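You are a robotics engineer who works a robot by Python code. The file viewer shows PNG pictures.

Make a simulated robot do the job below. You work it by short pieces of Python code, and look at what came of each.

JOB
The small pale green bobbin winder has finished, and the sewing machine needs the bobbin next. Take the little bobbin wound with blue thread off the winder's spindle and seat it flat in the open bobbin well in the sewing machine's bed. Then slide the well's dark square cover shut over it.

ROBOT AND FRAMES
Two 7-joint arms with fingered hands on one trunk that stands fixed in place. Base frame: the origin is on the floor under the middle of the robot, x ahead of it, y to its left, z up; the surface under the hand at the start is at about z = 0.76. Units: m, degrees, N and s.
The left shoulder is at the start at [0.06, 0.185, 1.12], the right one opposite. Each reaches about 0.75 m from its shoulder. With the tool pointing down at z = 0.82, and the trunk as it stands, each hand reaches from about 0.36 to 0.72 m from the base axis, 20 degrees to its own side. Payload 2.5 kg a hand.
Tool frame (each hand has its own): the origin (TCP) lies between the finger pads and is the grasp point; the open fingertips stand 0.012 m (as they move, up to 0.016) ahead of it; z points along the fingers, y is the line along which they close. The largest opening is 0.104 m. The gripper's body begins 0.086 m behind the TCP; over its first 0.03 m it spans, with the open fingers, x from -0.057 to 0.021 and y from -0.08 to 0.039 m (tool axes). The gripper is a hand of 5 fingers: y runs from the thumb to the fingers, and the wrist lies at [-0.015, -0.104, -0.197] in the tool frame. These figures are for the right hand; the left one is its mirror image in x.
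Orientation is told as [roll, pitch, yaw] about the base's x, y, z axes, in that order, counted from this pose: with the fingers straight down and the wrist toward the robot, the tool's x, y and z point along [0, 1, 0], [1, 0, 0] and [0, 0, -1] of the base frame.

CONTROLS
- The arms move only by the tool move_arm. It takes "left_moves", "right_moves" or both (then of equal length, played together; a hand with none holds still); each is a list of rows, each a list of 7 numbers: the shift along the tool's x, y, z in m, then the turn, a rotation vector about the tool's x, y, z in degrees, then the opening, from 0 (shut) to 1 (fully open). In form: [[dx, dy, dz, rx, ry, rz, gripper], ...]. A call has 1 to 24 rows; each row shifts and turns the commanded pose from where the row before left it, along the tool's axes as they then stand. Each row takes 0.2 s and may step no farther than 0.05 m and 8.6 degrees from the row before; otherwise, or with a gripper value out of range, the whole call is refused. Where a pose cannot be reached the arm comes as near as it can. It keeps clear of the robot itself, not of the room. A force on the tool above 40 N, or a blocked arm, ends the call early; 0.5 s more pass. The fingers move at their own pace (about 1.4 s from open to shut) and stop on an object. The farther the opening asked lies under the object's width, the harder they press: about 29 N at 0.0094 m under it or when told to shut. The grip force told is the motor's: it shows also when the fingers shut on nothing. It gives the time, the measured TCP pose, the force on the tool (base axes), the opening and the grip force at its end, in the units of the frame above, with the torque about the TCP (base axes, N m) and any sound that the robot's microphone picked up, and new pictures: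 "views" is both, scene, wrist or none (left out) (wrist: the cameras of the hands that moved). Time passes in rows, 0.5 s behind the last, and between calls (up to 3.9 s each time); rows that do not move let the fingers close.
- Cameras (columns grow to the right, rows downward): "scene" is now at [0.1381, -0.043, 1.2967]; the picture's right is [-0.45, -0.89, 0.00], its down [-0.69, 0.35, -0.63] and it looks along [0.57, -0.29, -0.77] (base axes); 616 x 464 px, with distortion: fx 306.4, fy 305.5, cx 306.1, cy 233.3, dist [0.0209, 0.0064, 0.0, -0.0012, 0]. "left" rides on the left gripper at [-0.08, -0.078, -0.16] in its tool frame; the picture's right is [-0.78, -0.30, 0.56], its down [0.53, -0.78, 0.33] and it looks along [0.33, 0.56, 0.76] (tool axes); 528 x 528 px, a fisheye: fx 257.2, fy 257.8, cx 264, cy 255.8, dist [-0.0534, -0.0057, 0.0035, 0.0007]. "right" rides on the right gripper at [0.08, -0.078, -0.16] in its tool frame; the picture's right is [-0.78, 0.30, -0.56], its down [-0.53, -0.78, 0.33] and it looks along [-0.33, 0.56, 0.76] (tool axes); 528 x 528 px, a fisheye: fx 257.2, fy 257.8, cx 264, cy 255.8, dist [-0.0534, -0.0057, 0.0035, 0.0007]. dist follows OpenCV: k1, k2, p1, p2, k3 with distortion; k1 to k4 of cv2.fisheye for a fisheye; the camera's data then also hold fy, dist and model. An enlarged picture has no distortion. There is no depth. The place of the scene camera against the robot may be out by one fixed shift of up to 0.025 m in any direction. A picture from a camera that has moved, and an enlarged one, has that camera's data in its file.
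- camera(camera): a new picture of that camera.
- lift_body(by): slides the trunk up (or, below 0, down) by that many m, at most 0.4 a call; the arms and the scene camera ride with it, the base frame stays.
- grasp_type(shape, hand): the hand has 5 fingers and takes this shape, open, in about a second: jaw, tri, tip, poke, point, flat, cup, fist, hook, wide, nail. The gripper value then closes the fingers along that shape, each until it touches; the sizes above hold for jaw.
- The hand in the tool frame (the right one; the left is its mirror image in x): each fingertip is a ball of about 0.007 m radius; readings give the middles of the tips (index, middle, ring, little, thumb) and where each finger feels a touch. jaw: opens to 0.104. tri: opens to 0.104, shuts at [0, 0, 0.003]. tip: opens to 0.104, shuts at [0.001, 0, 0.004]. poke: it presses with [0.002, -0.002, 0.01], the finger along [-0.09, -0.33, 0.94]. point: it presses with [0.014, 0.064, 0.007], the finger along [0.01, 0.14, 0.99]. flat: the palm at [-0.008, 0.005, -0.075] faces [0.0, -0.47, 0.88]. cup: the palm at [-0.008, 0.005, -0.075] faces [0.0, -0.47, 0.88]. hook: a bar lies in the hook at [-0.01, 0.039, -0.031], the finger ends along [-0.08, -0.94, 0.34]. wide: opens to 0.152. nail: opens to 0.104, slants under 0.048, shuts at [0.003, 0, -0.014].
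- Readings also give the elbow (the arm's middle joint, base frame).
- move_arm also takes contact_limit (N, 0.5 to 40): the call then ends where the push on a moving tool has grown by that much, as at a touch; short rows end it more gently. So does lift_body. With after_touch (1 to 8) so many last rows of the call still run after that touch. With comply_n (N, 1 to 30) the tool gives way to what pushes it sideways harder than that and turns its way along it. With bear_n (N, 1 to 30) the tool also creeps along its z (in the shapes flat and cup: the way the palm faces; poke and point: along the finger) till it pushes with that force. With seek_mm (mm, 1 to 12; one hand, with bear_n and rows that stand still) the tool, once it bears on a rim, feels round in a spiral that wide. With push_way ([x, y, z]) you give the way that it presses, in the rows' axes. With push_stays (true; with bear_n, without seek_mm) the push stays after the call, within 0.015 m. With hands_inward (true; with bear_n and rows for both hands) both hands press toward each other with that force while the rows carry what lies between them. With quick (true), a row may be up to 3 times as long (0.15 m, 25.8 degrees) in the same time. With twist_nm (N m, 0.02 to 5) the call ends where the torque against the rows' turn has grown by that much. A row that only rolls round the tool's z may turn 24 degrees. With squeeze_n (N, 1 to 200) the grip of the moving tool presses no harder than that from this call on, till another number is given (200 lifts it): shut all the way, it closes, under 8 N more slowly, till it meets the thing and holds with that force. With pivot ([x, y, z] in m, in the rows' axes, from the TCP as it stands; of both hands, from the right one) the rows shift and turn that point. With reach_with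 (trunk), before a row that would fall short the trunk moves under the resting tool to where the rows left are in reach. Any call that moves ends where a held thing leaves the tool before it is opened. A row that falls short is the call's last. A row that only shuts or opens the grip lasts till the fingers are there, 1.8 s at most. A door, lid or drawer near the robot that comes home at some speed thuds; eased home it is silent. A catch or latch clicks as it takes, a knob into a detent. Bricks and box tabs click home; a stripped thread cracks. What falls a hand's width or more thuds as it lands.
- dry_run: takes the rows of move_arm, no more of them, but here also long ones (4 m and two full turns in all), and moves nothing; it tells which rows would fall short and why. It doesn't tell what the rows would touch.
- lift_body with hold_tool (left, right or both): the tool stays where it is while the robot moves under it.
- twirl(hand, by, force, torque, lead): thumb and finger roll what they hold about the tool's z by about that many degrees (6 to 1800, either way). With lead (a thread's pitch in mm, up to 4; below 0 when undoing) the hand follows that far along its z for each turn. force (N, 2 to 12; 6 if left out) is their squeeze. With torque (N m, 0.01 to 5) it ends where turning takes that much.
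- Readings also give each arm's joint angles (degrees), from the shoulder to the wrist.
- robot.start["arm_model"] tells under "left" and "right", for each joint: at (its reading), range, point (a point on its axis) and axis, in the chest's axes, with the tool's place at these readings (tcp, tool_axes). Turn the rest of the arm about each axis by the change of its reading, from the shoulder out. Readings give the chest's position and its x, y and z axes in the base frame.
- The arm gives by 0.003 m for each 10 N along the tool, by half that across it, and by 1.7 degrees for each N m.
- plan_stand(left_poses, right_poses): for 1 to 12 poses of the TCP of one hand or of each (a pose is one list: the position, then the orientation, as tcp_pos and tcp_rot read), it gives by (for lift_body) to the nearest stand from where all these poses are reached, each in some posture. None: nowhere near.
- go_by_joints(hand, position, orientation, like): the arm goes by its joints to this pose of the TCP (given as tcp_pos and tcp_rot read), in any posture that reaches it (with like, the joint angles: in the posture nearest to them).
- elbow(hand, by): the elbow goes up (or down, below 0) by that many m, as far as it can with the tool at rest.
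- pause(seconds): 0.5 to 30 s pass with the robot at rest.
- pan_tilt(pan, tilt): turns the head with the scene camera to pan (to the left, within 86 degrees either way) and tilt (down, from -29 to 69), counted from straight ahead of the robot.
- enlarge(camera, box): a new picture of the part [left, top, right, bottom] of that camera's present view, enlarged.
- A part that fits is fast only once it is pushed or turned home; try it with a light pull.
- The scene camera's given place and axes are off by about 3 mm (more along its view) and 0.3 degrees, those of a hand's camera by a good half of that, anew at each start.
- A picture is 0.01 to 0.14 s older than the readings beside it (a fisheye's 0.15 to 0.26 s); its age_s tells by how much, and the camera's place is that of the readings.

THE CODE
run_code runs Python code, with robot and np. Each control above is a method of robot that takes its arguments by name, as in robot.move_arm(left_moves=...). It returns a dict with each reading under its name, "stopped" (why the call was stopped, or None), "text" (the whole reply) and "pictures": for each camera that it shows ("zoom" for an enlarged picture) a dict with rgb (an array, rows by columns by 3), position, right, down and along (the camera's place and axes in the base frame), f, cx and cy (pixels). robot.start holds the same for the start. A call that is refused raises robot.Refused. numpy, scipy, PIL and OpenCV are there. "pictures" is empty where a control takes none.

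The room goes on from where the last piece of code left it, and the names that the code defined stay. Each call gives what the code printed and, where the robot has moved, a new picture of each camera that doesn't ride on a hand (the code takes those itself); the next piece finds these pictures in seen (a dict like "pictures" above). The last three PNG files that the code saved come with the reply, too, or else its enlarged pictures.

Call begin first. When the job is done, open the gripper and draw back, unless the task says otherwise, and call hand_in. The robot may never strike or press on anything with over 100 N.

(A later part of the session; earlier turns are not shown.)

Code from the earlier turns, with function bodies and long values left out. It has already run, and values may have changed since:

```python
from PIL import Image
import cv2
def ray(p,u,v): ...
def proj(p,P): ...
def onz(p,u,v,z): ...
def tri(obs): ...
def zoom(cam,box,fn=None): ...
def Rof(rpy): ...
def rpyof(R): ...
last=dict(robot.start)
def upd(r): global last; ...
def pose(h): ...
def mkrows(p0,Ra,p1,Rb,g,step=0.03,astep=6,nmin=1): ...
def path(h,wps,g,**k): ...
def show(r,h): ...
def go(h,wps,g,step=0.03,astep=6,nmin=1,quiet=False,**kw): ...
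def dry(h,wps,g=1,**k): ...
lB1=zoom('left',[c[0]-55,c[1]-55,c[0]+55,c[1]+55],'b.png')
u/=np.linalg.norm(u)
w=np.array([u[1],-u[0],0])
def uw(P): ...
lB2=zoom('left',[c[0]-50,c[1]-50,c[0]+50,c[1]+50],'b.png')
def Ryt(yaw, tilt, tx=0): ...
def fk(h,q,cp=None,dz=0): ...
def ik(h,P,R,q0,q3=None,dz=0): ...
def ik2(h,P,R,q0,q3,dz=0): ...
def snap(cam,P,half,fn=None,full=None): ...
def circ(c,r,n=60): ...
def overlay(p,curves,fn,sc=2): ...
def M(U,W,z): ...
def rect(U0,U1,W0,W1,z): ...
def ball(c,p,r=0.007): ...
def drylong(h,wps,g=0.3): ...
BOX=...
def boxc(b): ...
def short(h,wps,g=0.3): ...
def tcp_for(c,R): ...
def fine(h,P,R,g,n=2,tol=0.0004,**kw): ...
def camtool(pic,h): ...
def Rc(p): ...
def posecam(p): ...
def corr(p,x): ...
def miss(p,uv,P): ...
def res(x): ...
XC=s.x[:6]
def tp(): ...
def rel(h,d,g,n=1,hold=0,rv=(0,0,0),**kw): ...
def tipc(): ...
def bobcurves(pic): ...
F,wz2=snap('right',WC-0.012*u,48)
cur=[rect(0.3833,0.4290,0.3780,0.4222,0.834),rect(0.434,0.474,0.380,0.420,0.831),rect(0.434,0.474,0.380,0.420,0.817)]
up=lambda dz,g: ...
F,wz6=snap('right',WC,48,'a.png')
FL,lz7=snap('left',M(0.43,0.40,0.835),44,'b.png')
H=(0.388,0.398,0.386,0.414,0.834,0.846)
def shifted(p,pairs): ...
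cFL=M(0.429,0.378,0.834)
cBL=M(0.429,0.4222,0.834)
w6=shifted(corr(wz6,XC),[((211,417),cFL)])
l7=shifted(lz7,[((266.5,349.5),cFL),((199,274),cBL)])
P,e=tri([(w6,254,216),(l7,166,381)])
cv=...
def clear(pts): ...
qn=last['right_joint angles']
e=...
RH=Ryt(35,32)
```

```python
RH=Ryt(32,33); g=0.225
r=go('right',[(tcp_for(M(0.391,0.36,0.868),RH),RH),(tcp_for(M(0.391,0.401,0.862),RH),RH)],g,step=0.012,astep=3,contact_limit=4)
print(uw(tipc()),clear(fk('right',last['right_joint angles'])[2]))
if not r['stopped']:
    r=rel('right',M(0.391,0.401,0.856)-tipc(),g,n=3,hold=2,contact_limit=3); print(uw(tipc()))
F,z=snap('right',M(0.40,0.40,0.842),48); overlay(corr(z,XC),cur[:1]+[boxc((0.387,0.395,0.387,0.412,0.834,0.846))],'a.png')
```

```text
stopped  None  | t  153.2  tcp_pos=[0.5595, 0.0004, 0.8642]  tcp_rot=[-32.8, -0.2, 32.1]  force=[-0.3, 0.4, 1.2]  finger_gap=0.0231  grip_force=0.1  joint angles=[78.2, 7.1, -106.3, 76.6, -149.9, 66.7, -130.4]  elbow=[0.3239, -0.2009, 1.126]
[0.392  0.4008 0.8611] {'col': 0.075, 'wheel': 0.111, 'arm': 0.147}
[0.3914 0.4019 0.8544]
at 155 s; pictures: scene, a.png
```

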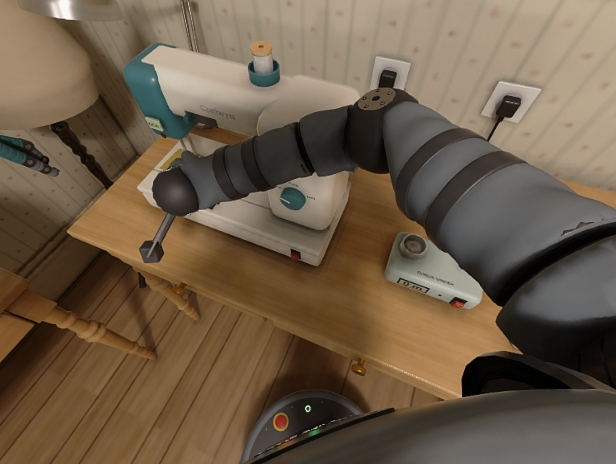

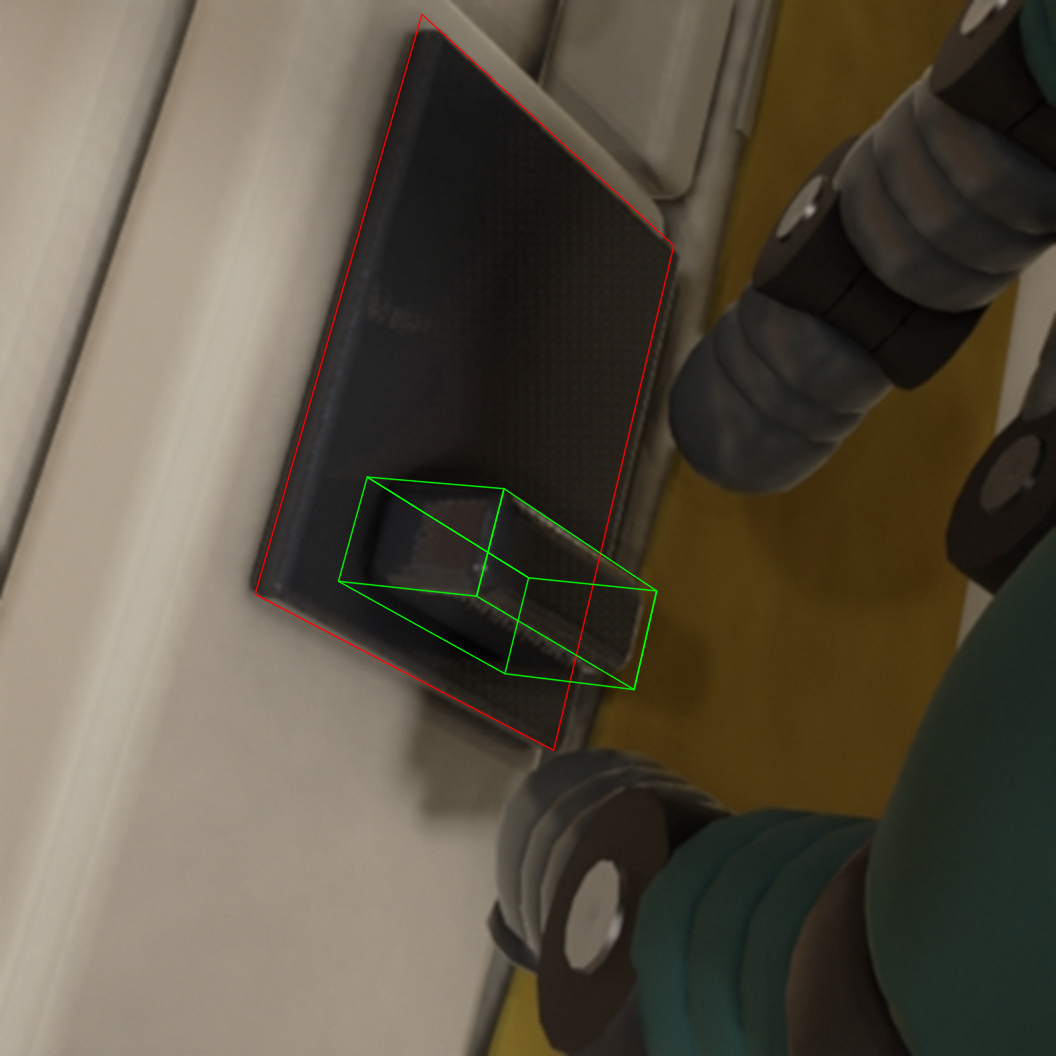

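```python
r=rel('right',M(0.391,0.4015,0.8435)-tipc(),g,n=12,hold=2,contact_limit=2.5); print(uw(tipc()),r['stopped'],r.get('right_touch'))
if not r['stopped']:
    d=M(0.391+0.030,0.4015,0.8435)-tipc()
    r=rel('right',d,g,n=20,hold=2,contact_limit=6); show(r,'right'); print(uw(tipc()),uw(np.array(r.get('right_mean force',r['right_force']))))
F,z=snap('right',M(0.44,0.40,0.836),48); overlay(corr(z,XC),cur[:2],'a.png')
FL,lz8=snap('left',M(0.44,0.40,0.835),44,'b.png')
```

```text
[0.3915 0.4012 0.844 ] None None
stopped  None  | t  162.8  tcp_pos=[0.5788, 0.0212, 0.8491]  tcp_rot=[-32.8, 0.0, 32.1]  force=[0.6, -0.1, 0.4]  finger_gap=0.0225  grip_force=0.0  joint angles=[75.8, -0.3, -106.5, 62.5, -148.4, 61.2, -133.7]  elbow=[0.3211, -0.1638, 1.1176]
   right_touch [None, None, None, None, [0.0005, -0.0117, 0.0028]]
[0.4214 0.4022 0.8451] [-0.5318  0.1432  0.12  ]
at 164 s; pictures: scene, a.png, b.png
```

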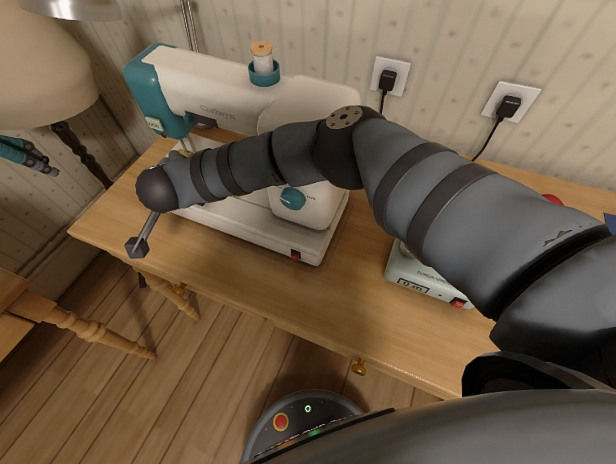

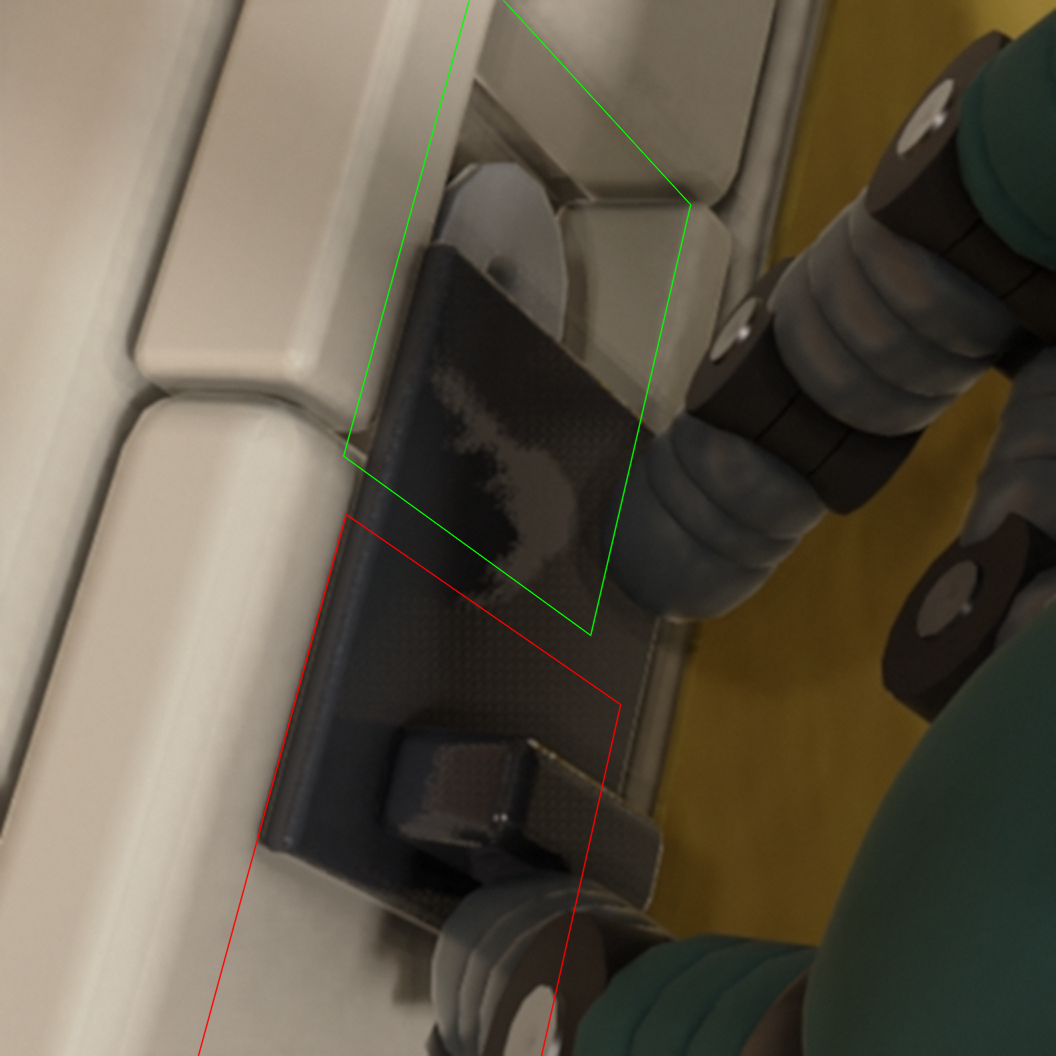

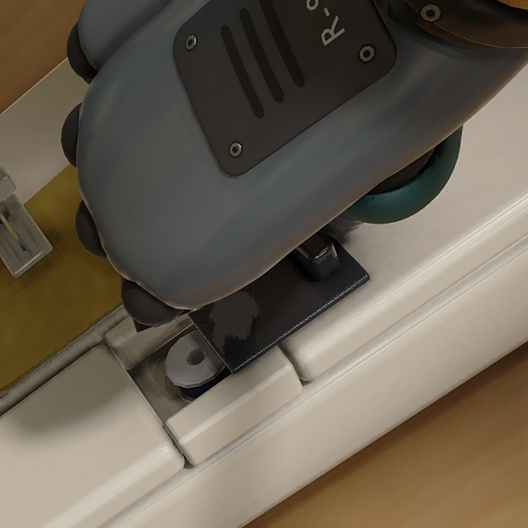

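```python
d=M(0.4415,0.4015,0.8435)-tipc()
r=rel('right',d,g,n=16,hold=2,contact_limit=4); print(uw(tipc()),r['stopped'],uw(np.array(r.get('right_mean force',r['right_force']))))
if not r['stopped']:
    r=rel('right',0.014*u,g,n=24,contact_limit=3.5); print(r['text'][r['text'].find('right_tcp_pos'):]); upd(robot.pause(seconds=0.8)); print(uw(tipc()),uw(np.array(last['right_mean force'])))
F,z=snap('right',M(0.454,0.40,0.836),48); overlay(corr(z,XC),cur[:2],'a.png')
FL,lz8=snap('left',M(0.45,0.40,0.835),44,'b.png')
```

```text
[0.4404 0.4015 0.8435] None [-0.3629  0.2298  0.48  ]
right_tcp_pos: [0.5996, 0.0433, 0.8478]
right_tcp_rot: [-32.8, -0.1, 31.9]
right_force: [-3.1, -1.8, -0.2]
right_wrist_torque: [-0.03, -0.01, 0.01]
right_finger_gap: 0.0244
right_grip_force: 0.1
right_shape: tip
right_fingertips: [[0.0005, 0.0191, 0.0037], [-0.0078, -0.003, -0.0471], [-0.0249, -0.0072, -0.0548], [-0.0355, -0.0083, -0.0628], [0.0003, -0.019, 0.0022]]
right_touch: [[0.0028, 0.0202, 0.013], -, -, -, [0.0014, -0.0154, 0.0019]]
right_joint angles: [72.0, -8.6, -101.0, 45.5, -148.7, 56.4, -142.3]
right_elbow: [0.3103, -0.1235, 1.106]
right joints allow a turn about the tool's z of: [20.0, -20.0]
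trunk travel left (down, up): [-0.745, 0.105]
chest position: [0.0044, 0.0024, 1.1896]
chest axes: [[1.0, -0.0001, -0.0039], [0.0001, 1.0, -0.0014], [0.0039, 0.0014, 1.0]]
head pan, tilt: [-22.1, 57.9]
stopped in row 24 (right hand): the force on the tool changed by as much as was asked; the commanded pose now lies on the row's line, as far along as the tool got
[0.4531 0.4016 0.8445] [-4.4593 -0.9917  1.03  ]
at 175 s; pictures: scene, a.png, b.png
```

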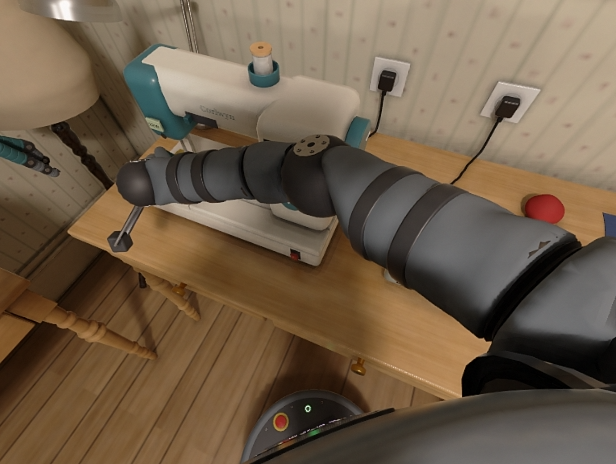

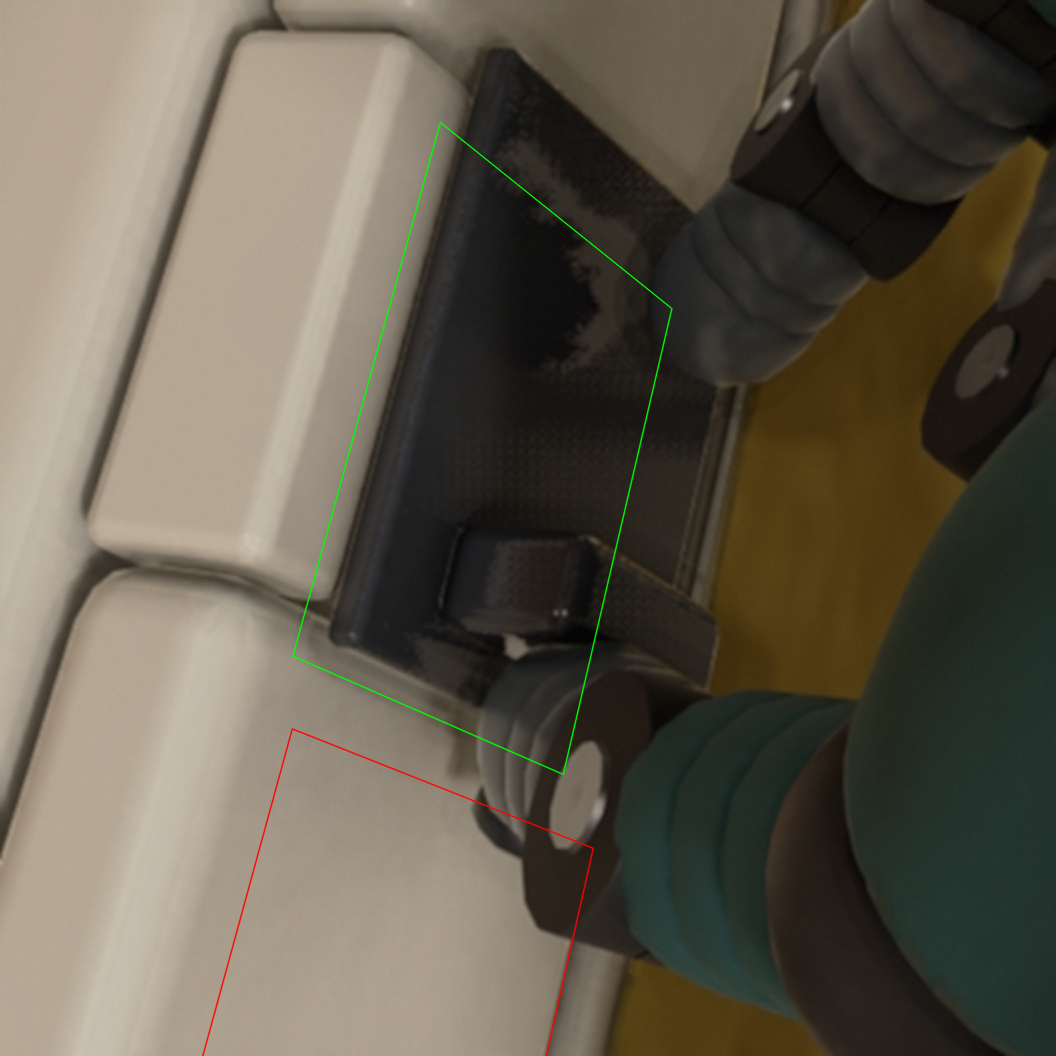

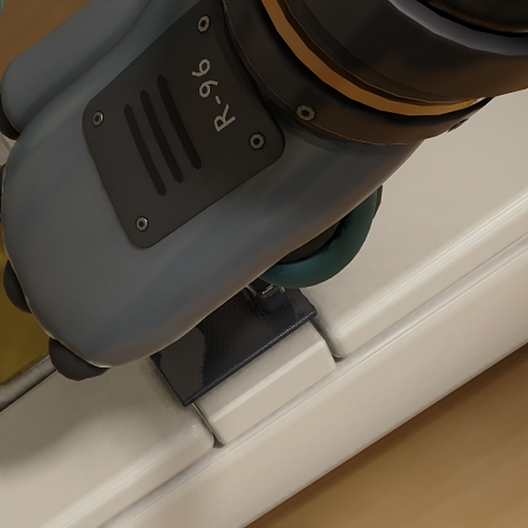

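```python
r=rel('right',[0,0,0.003],g,n=4)
r=rel('right',np.array([0,0,0.004])-0.002*u,g,n=4); print(r.get('right_touch'),r['right_force'])
r=rel('right',np.array([0,0,0.011])-0.003*w,g,n=6,contact_limit=4); print(uw(tipc()),r['stopped'],r.get('right_touch'))
r=rel('right',-0.05*w+[0,0,0.008],g,n=6,contact_limit=5); print(uw(tipc()),r['stopped'])
R=Ryt(30,22)
wp=[(M(0.38,0.31,0.90),R),(M(0.31,0.30,0.93),Ryt(20,20))]
print(short('right',wp,g))
r=go('right',wp,g,step=0.02,astep=4,contact_limit=8)
r=upd(robot.move_arm(right_moves=[[0,0,0,0,0,0,1.0]]*3)); show(r,'right')
FL,lz9=snap('left',M(0.45,0.40,0.835),44,'b.png','a.png')
```

```text
[None, None, None, None, [0.0025, -0.0128, 0.0088]] [0.2, 0.2, 1.6]
[0.4505 0.3979 0.8611] None None
[0.4503 0.3477 0.8702] None
every row is in reach
stopped  None  | t  189.7  tcp_pos=[0.4311, 0.0126, 0.9318]  tcp_rot=[-20.1, 0.1, 20.2]  force=[0.1, 0.8, -1.0]  finger_gap=0.0225  grip_force=0.1  joint angles=[77.9, 14.0, -92.9, 110.1, -143.9, 96.2, -112.1]  elbow=[0.3205, -0.2338, 1.1331]
stopped  None  | t  195.3  tcp_pos=[0.4318, 0.0113, 0.9309]  tcp_rot=[-20.1, 0.1, 20.2]  force=[0.4, 0.5, 0.0]  finger_gap=0.092  grip_force=0.1  joint angles=[77.8, 13.9, -93.0, 110.0, -144.0, 96.2, -112.1]  elbow=[0.3221, -0.2297, 1.1349]
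at 197 s; pictures: scene, a.png, b.png
```

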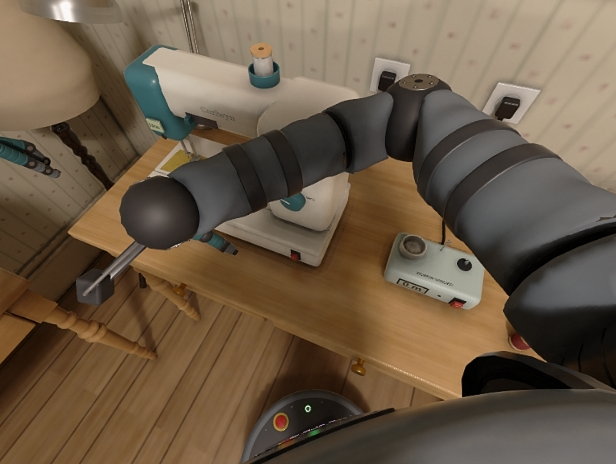

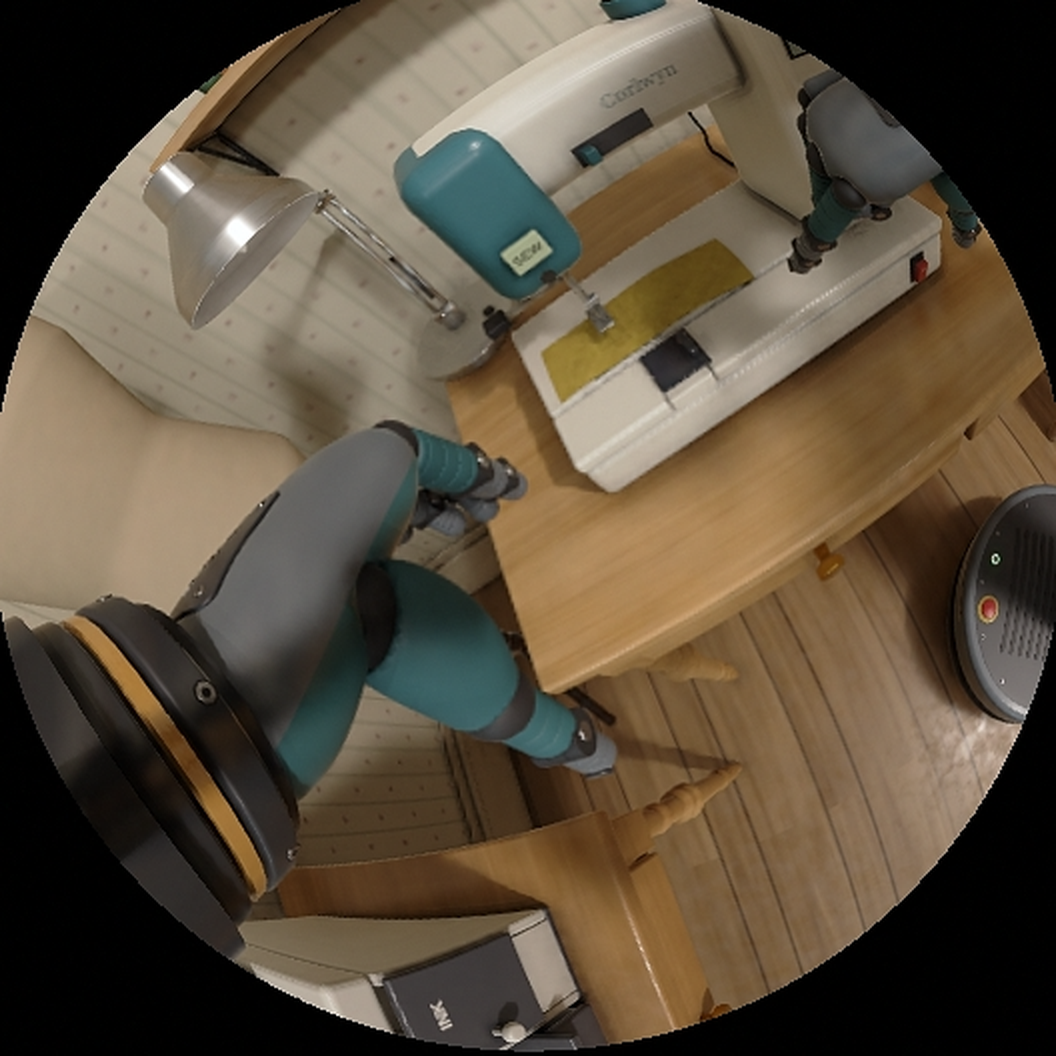

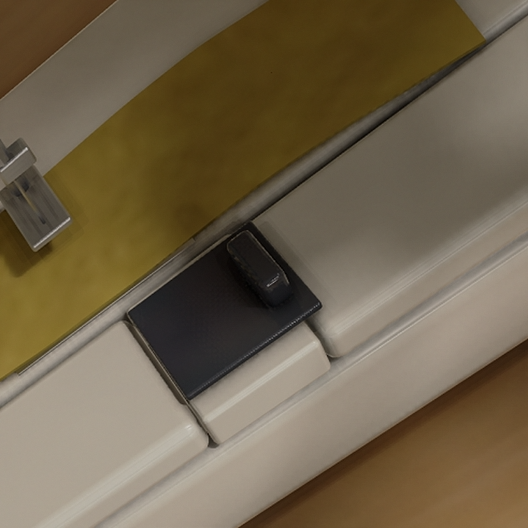

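```python
def UW(p,a,b,z=0.834): return uw(onz(p,a,b,z))[:2]
print('open  FL',UW(lz7,266.5,349.5),'wall corner L',UW(lz7,160,486,0.818),'R',UW(lz7,269,410,0.818))
print('stop  FL',UW(lz8,184,405),'FR',UW(lz8,318,313),'wall L',UW(lz8,219,446,0.818),'R',UW(lz8,335,365,0.818))
print('now   FL',UW(lz9,188,400),'FR',UW(lz9,322,307),'wall L',UW(lz9,214,446,0.818),'R',UW(lz9,330,367,0.818))
Image.fromarray(np.hstack([cv2.resize(p['rgb'][200:480,100:380],None,fx=2.5,fy=2.5,interpolation=cv2.INTER_CUBIC) for p in (lz8,lz9)])).save('a.png')
Fr,z=snap('right',M(0.454,0.40,0.834),40,'b.png','c.png')
```

```text
open  FL [0.429  0.3763] wall corner L [0.4775 0.3681] R [0.4373 0.3682]
stop  FL [0.4788 0.3782] FR [0.4337 0.377 ] wall L [0.4773 0.3694] R [0.437  0.3695]
now   FL [0.4758 0.3776] FR [0.4307 0.3767] wall L [0.4772 0.3692] R [0.4372 0.3687]
at 200 s; pictures: scene, a.png, c.png, b.png
```

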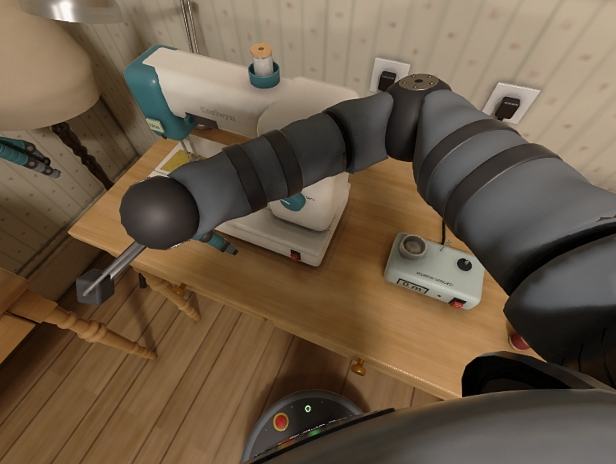

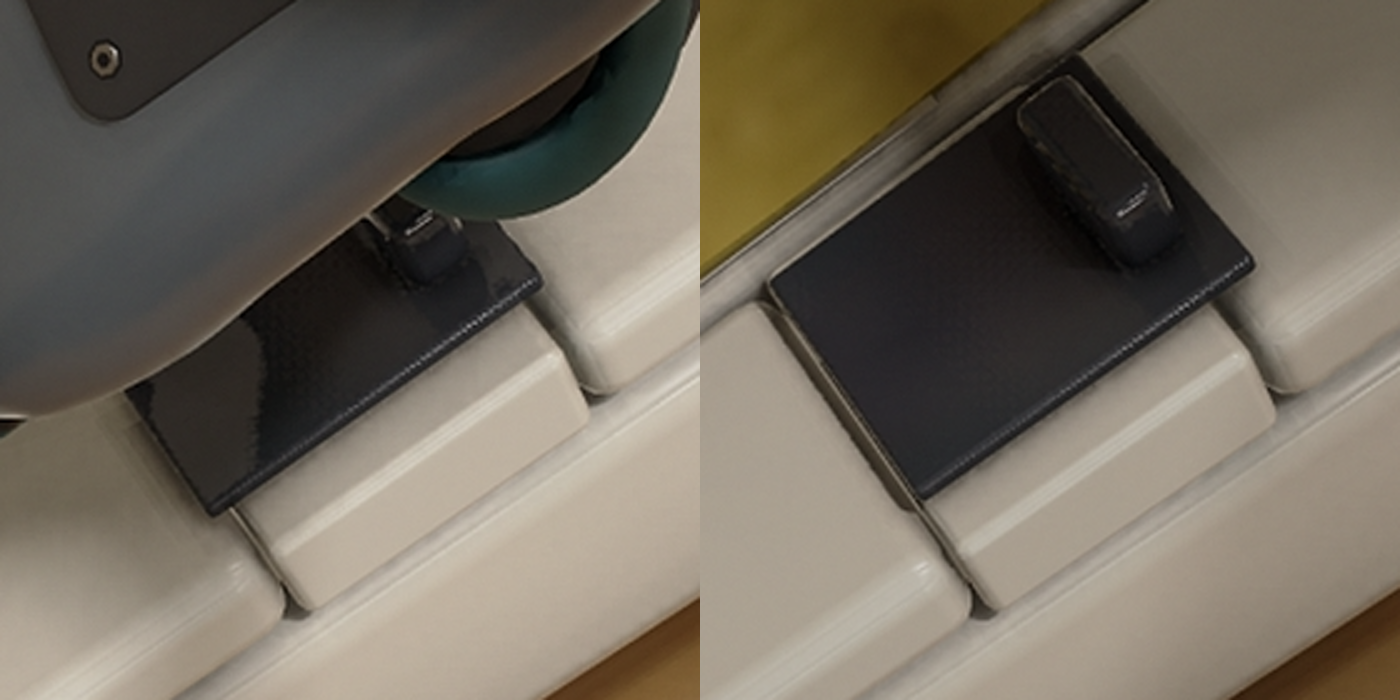

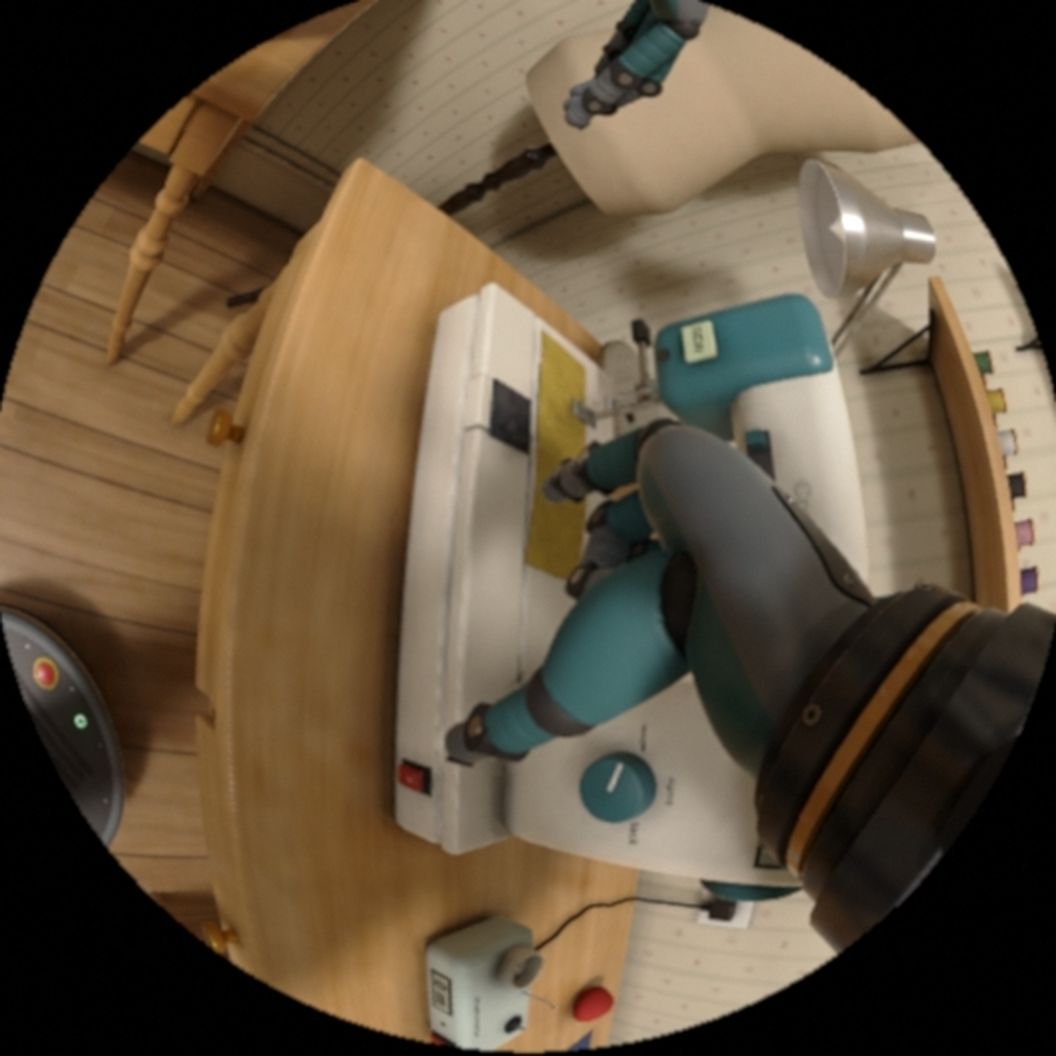

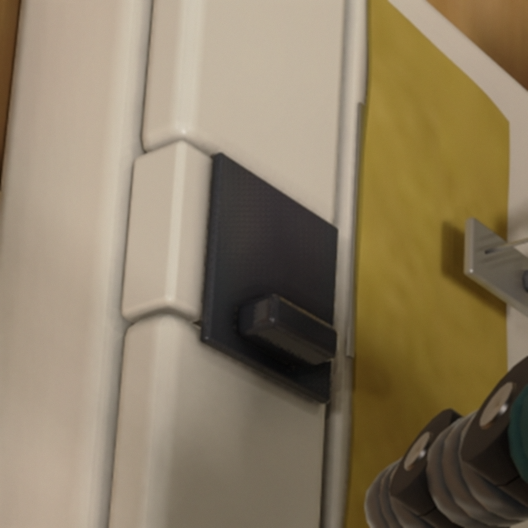

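```python
RH2=Ryt(32,33,-9); TH=np.array([0.0005,-0.0205,0.0025]); IX=np.array([0.0005,0.0191,0.0037])
print(uw(RH2@(IX-TH)),uw(RH2@np.array([-0.015,-0.104,-0.197])))
def thumb():
    p,R=tp(); return p+R@TH
r=upd(robot.move_arm(right_moves=[[0,0,0,0,0,0,g]]*3))
wp=[(M(0.38,0.32,0.89)-RH2@TH,RH2),(M(0.420,0.36,0.866)-RH2@TH,RH2),(M(0.420,0.397,0.860)-RH2@TH,RH2)]
print(short('right',wp+[(M(0.42,0.397,0.842)-RH2@TH,RH2),(M(0.44,0.397,0.842)-RH2@TH,RH2)],g))
r=go('right',wp,g,step=0.015,astep=4,contact_limit=5); print(uw(thumb()),clear(fk('right',last['right_joint angles'])[2]),last['right_fingertips'])
if not r['stopped']:
    r=rel('right',M(0.421,0.3975,0.852)-thumb(),g,n=6,hold=2,contact_limit=2.5); print(uw(thumb()),r['stopped'],r.get('right_touch'))
if not r['stopped']:
    r=rel('right',M(0.421,0.3975,0.8425)-thumb(),g,n=12,hold=2,contact_limit=2.5); print(uw(thumb()),r['stopped'],r.get('right_touch'))
F,z=snap('right',M(0.445,0.40,0.838),48,'a.png')
```

```text
[0.0388 0.0066 0.0042] [-0.11   -0.1135  0.1577]
every row is in reach
stopped  None  | t  212.8  tcp_pos=[0.5923, 0.0353, 0.8644]  tcp_rot=[-33.3, -7.2, 36.8]  force=[0.1, -0.4, 0.2]  finger_gap=0.0219  grip_force=0.1  joint angles=[75.0, 2.3, -105.4, 66.1, -157.9, 56.9, -129.7]  elbow=[0.3203, -0.1766, 1.1153]
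[0.4221 0.3971 0.8578] {'col': 0.077, 'wheel': 0.115, 'arm': 0.143} [[-0.001, 0.0177, 0.0036], [-0.0091, -0.004, -0.0467], [-0.0249, -0.0072, -0.0548], [-0.0355, -0.0083, -0.0628], [0.0005, -0.0186, 0.0027]]
[0.421  0.3974 0.852 ] None None
[0.4196 0.3983 0.8425] None None
at 218 s; pictures: scene, a.png
```

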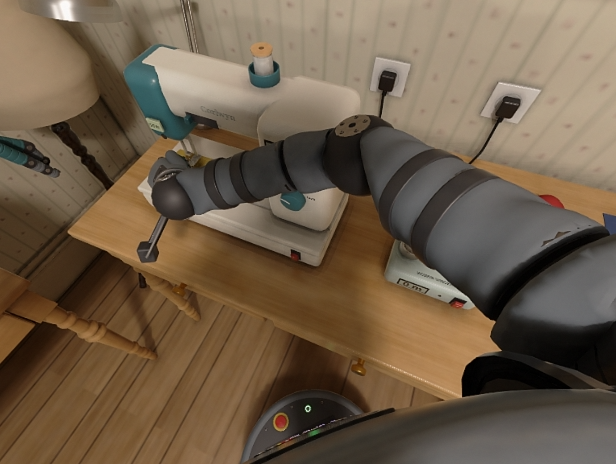

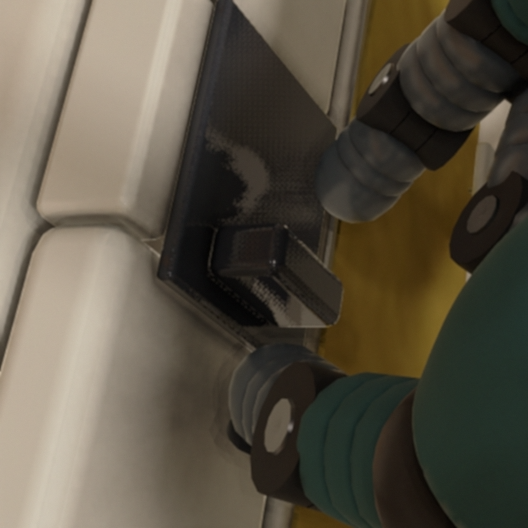

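```python
r=rel('right',0.016*u,g,n=24,contact_limit=3.5); show(r,'right'); upd(robot.pause(seconds=0.8)); print(uw(thumb()),uw(np.array(last['right_mean force'])),last.get('right_touch'))
FL,la=snap('left',M(0.45,0.40,0.835),44)
r=rel('right',-0.007*u,g,n=14,hold=2); print(uw(thumb()),r.get('right_touch'),r.get('right_mean force'))
FL,lb=snap('left',M(0.45,0.40,0.835),44)
Image.fromarray(np.hstack([cv2.resize(p['rgb'][200:480,100:380],None,fx=2.5,fy=2.5,interpolation=cv2.INTER_CUBIC) for p in (la,lb)])).save('a.png')
F,z=snap('right',M(0.452,0.40,0.838),48,'b.png')
```

```text
stopped  stopped in row 22 (right hand): the force on the tool changed by as much as was asked; the commanded pose now lies on the row's line, as far along as the tool got  | t  223.4  tcp_pos=[0.6021, 0.0417, 0.8506]  tcp_rot=[-33.3, -7.2, 36.8]  force=[-3.3, -2.2, 0.7]  finger_gap=0.0217  grip_force=0.0  joint angles=[70.9, -0.8, -101.5, 58.2, -160.2, 53.9, -133.6]  elbow=[0.3151, -0.1635, 1.0985]
   right_touch [None, None, None, None, [0.0013, -0.0154, 0.0038]]
[0.4339 0.3992 0.8433] [-4.5439 -0.3066  0.12  ] [None, None, None, None, [0.0009, -0.0145, 0.0025]]
[0.4276 0.3996 0.8419] None [-0.02, 0.08, 0.25]
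at 229 s; pictures: scene, a.png, b.png
```

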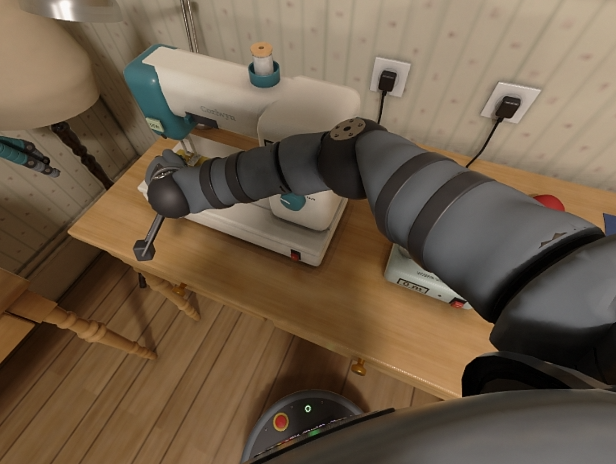

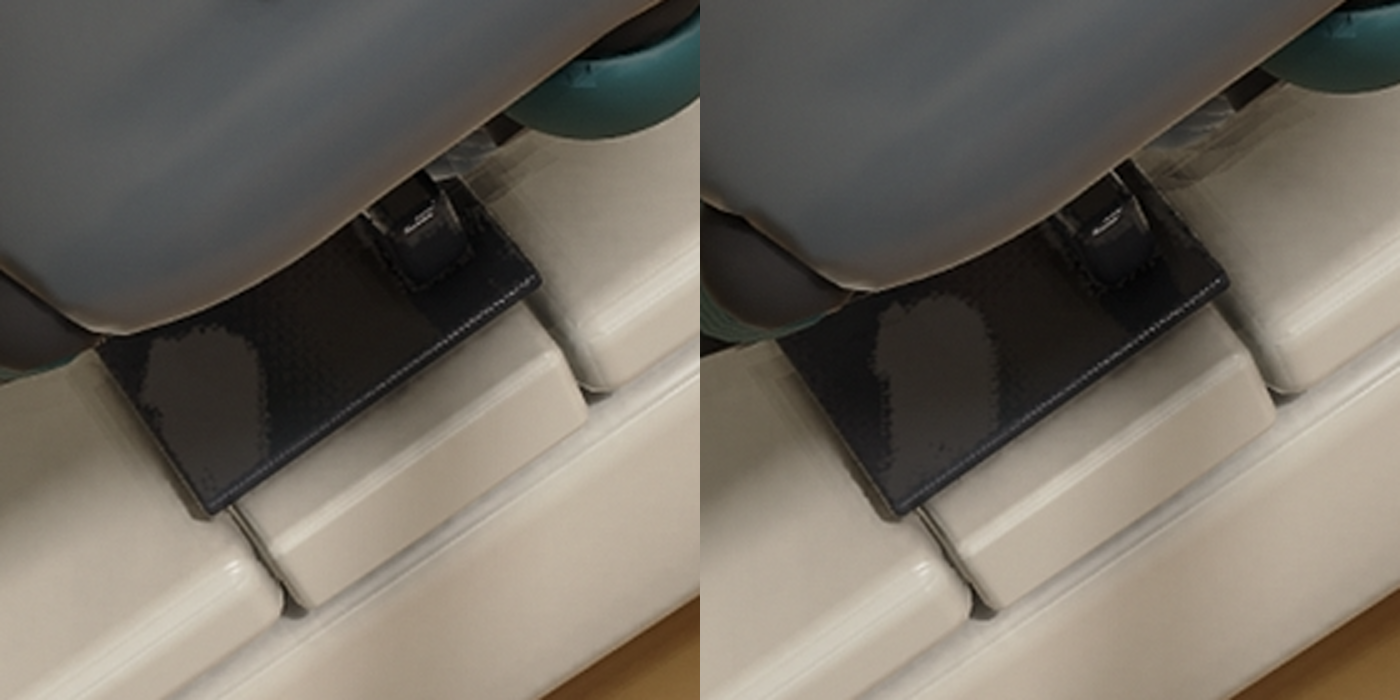

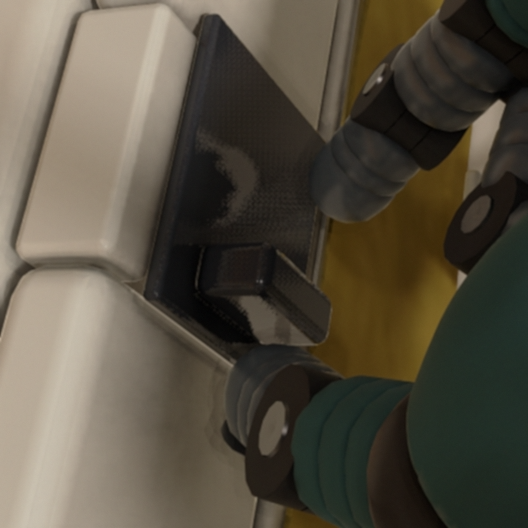

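```python
r=rel('right',np.array([0,0,0.018])-0.002*u,g,n=9,contact_limit=3); print(uw(thumb()),r['stopped'],r.get('right_touch'))
r=rel('right',-0.05*w+[0,0,0.008],g,n=6,contact_limit=5); print(r['stopped'])
wp=[(M(0.38,0.31,0.90),Ryt(30,22)),(M(0.31,0.29,0.93),Ryt(20,20))]
print(short('right',wp,g))
r=go('right',wp,g,step=0.02,astep=4,contact_limit=8)
r=upd(robot.move_arm(right_moves=[[0,0,0,0,0,0,1.0]]*4)); upd(robot.pause(seconds=2)); show(last,'right')
FL,lc=snap('left',M(0.45,0.40,0.835),44,'b.png','a.png')
zoom('scene',[370,215,500,325],'c.png')
```

```text
[0.4237 0.3984 0.8615] None None
None
every row is in reach
stopped  None  | t  240.7  tcp_pos=[0.4225, 0.0201, 0.929]  tcp_rot=[-20.0, -0.2, 19.8]  force=[-0.1, -0.9, 0.4]  finger_gap=0.0227  grip_force=0.1  joint angles=[78.5, 12.1, -93.8, 110.9, -143.5, 97.7, -109.5]  elbow=[0.325, -0.2225, 1.1349]
stopped  None  | t  248.5  tcp_pos=[0.4227, 0.0203, 0.929]  tcp_rot=[-20.2, -0.2, 20.0]  force=[-0.4, -0.2, 0.9]  finger_gap=0.097  grip_force=0.1  joint angles=[78.5, 12.0, -93.8, 110.8, -143.5, 97.7, -109.6]  elbow=[0.325, -0.2225, 1.1349]
   right_touch [None, None, None, None, [0.0008, -0.0155, 0.0032]]
at 250 s; pictures: scene, a.png, b.png, c.png
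```

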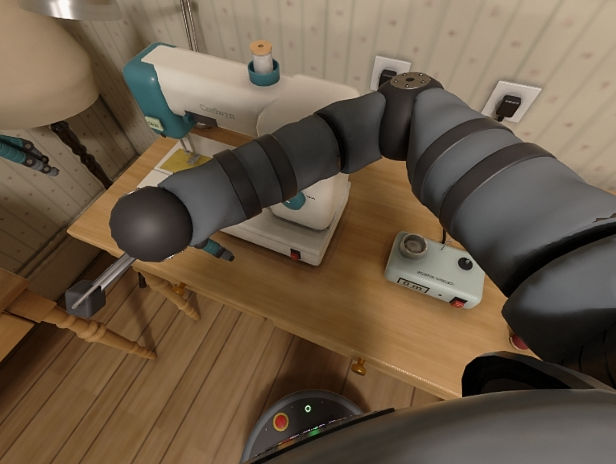

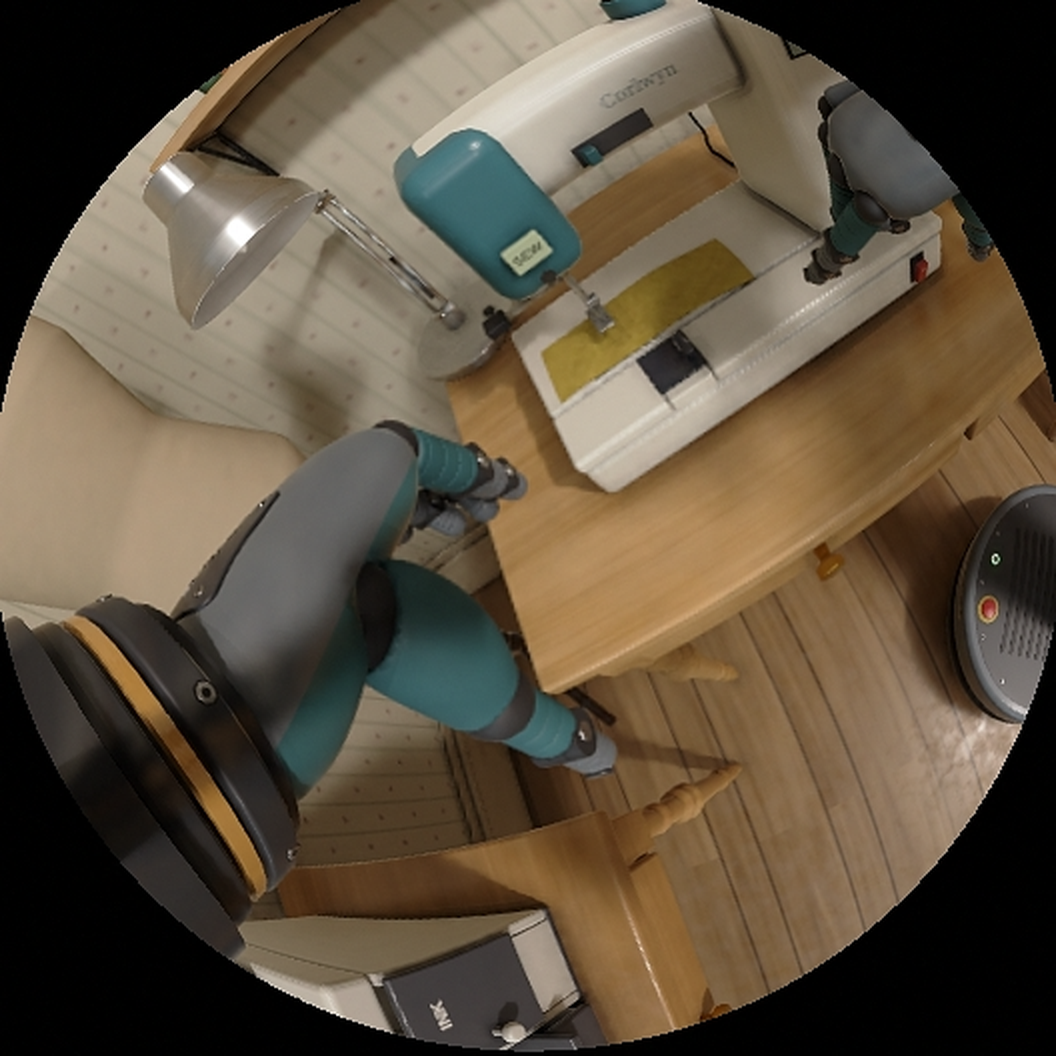

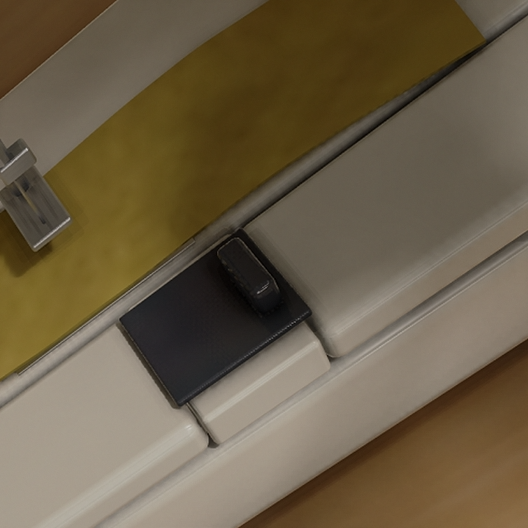

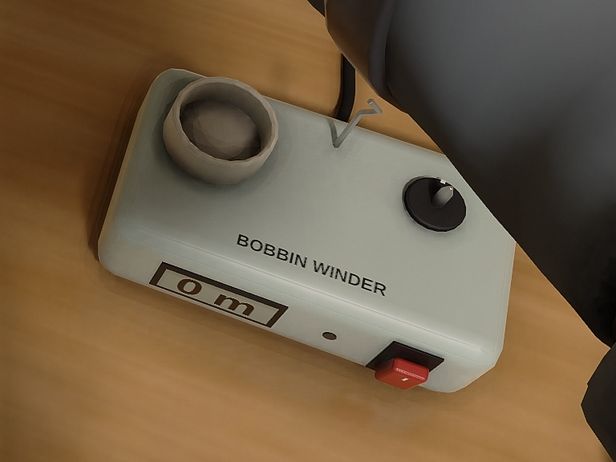

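Request:
hand_in()

```text
Handed in.
```

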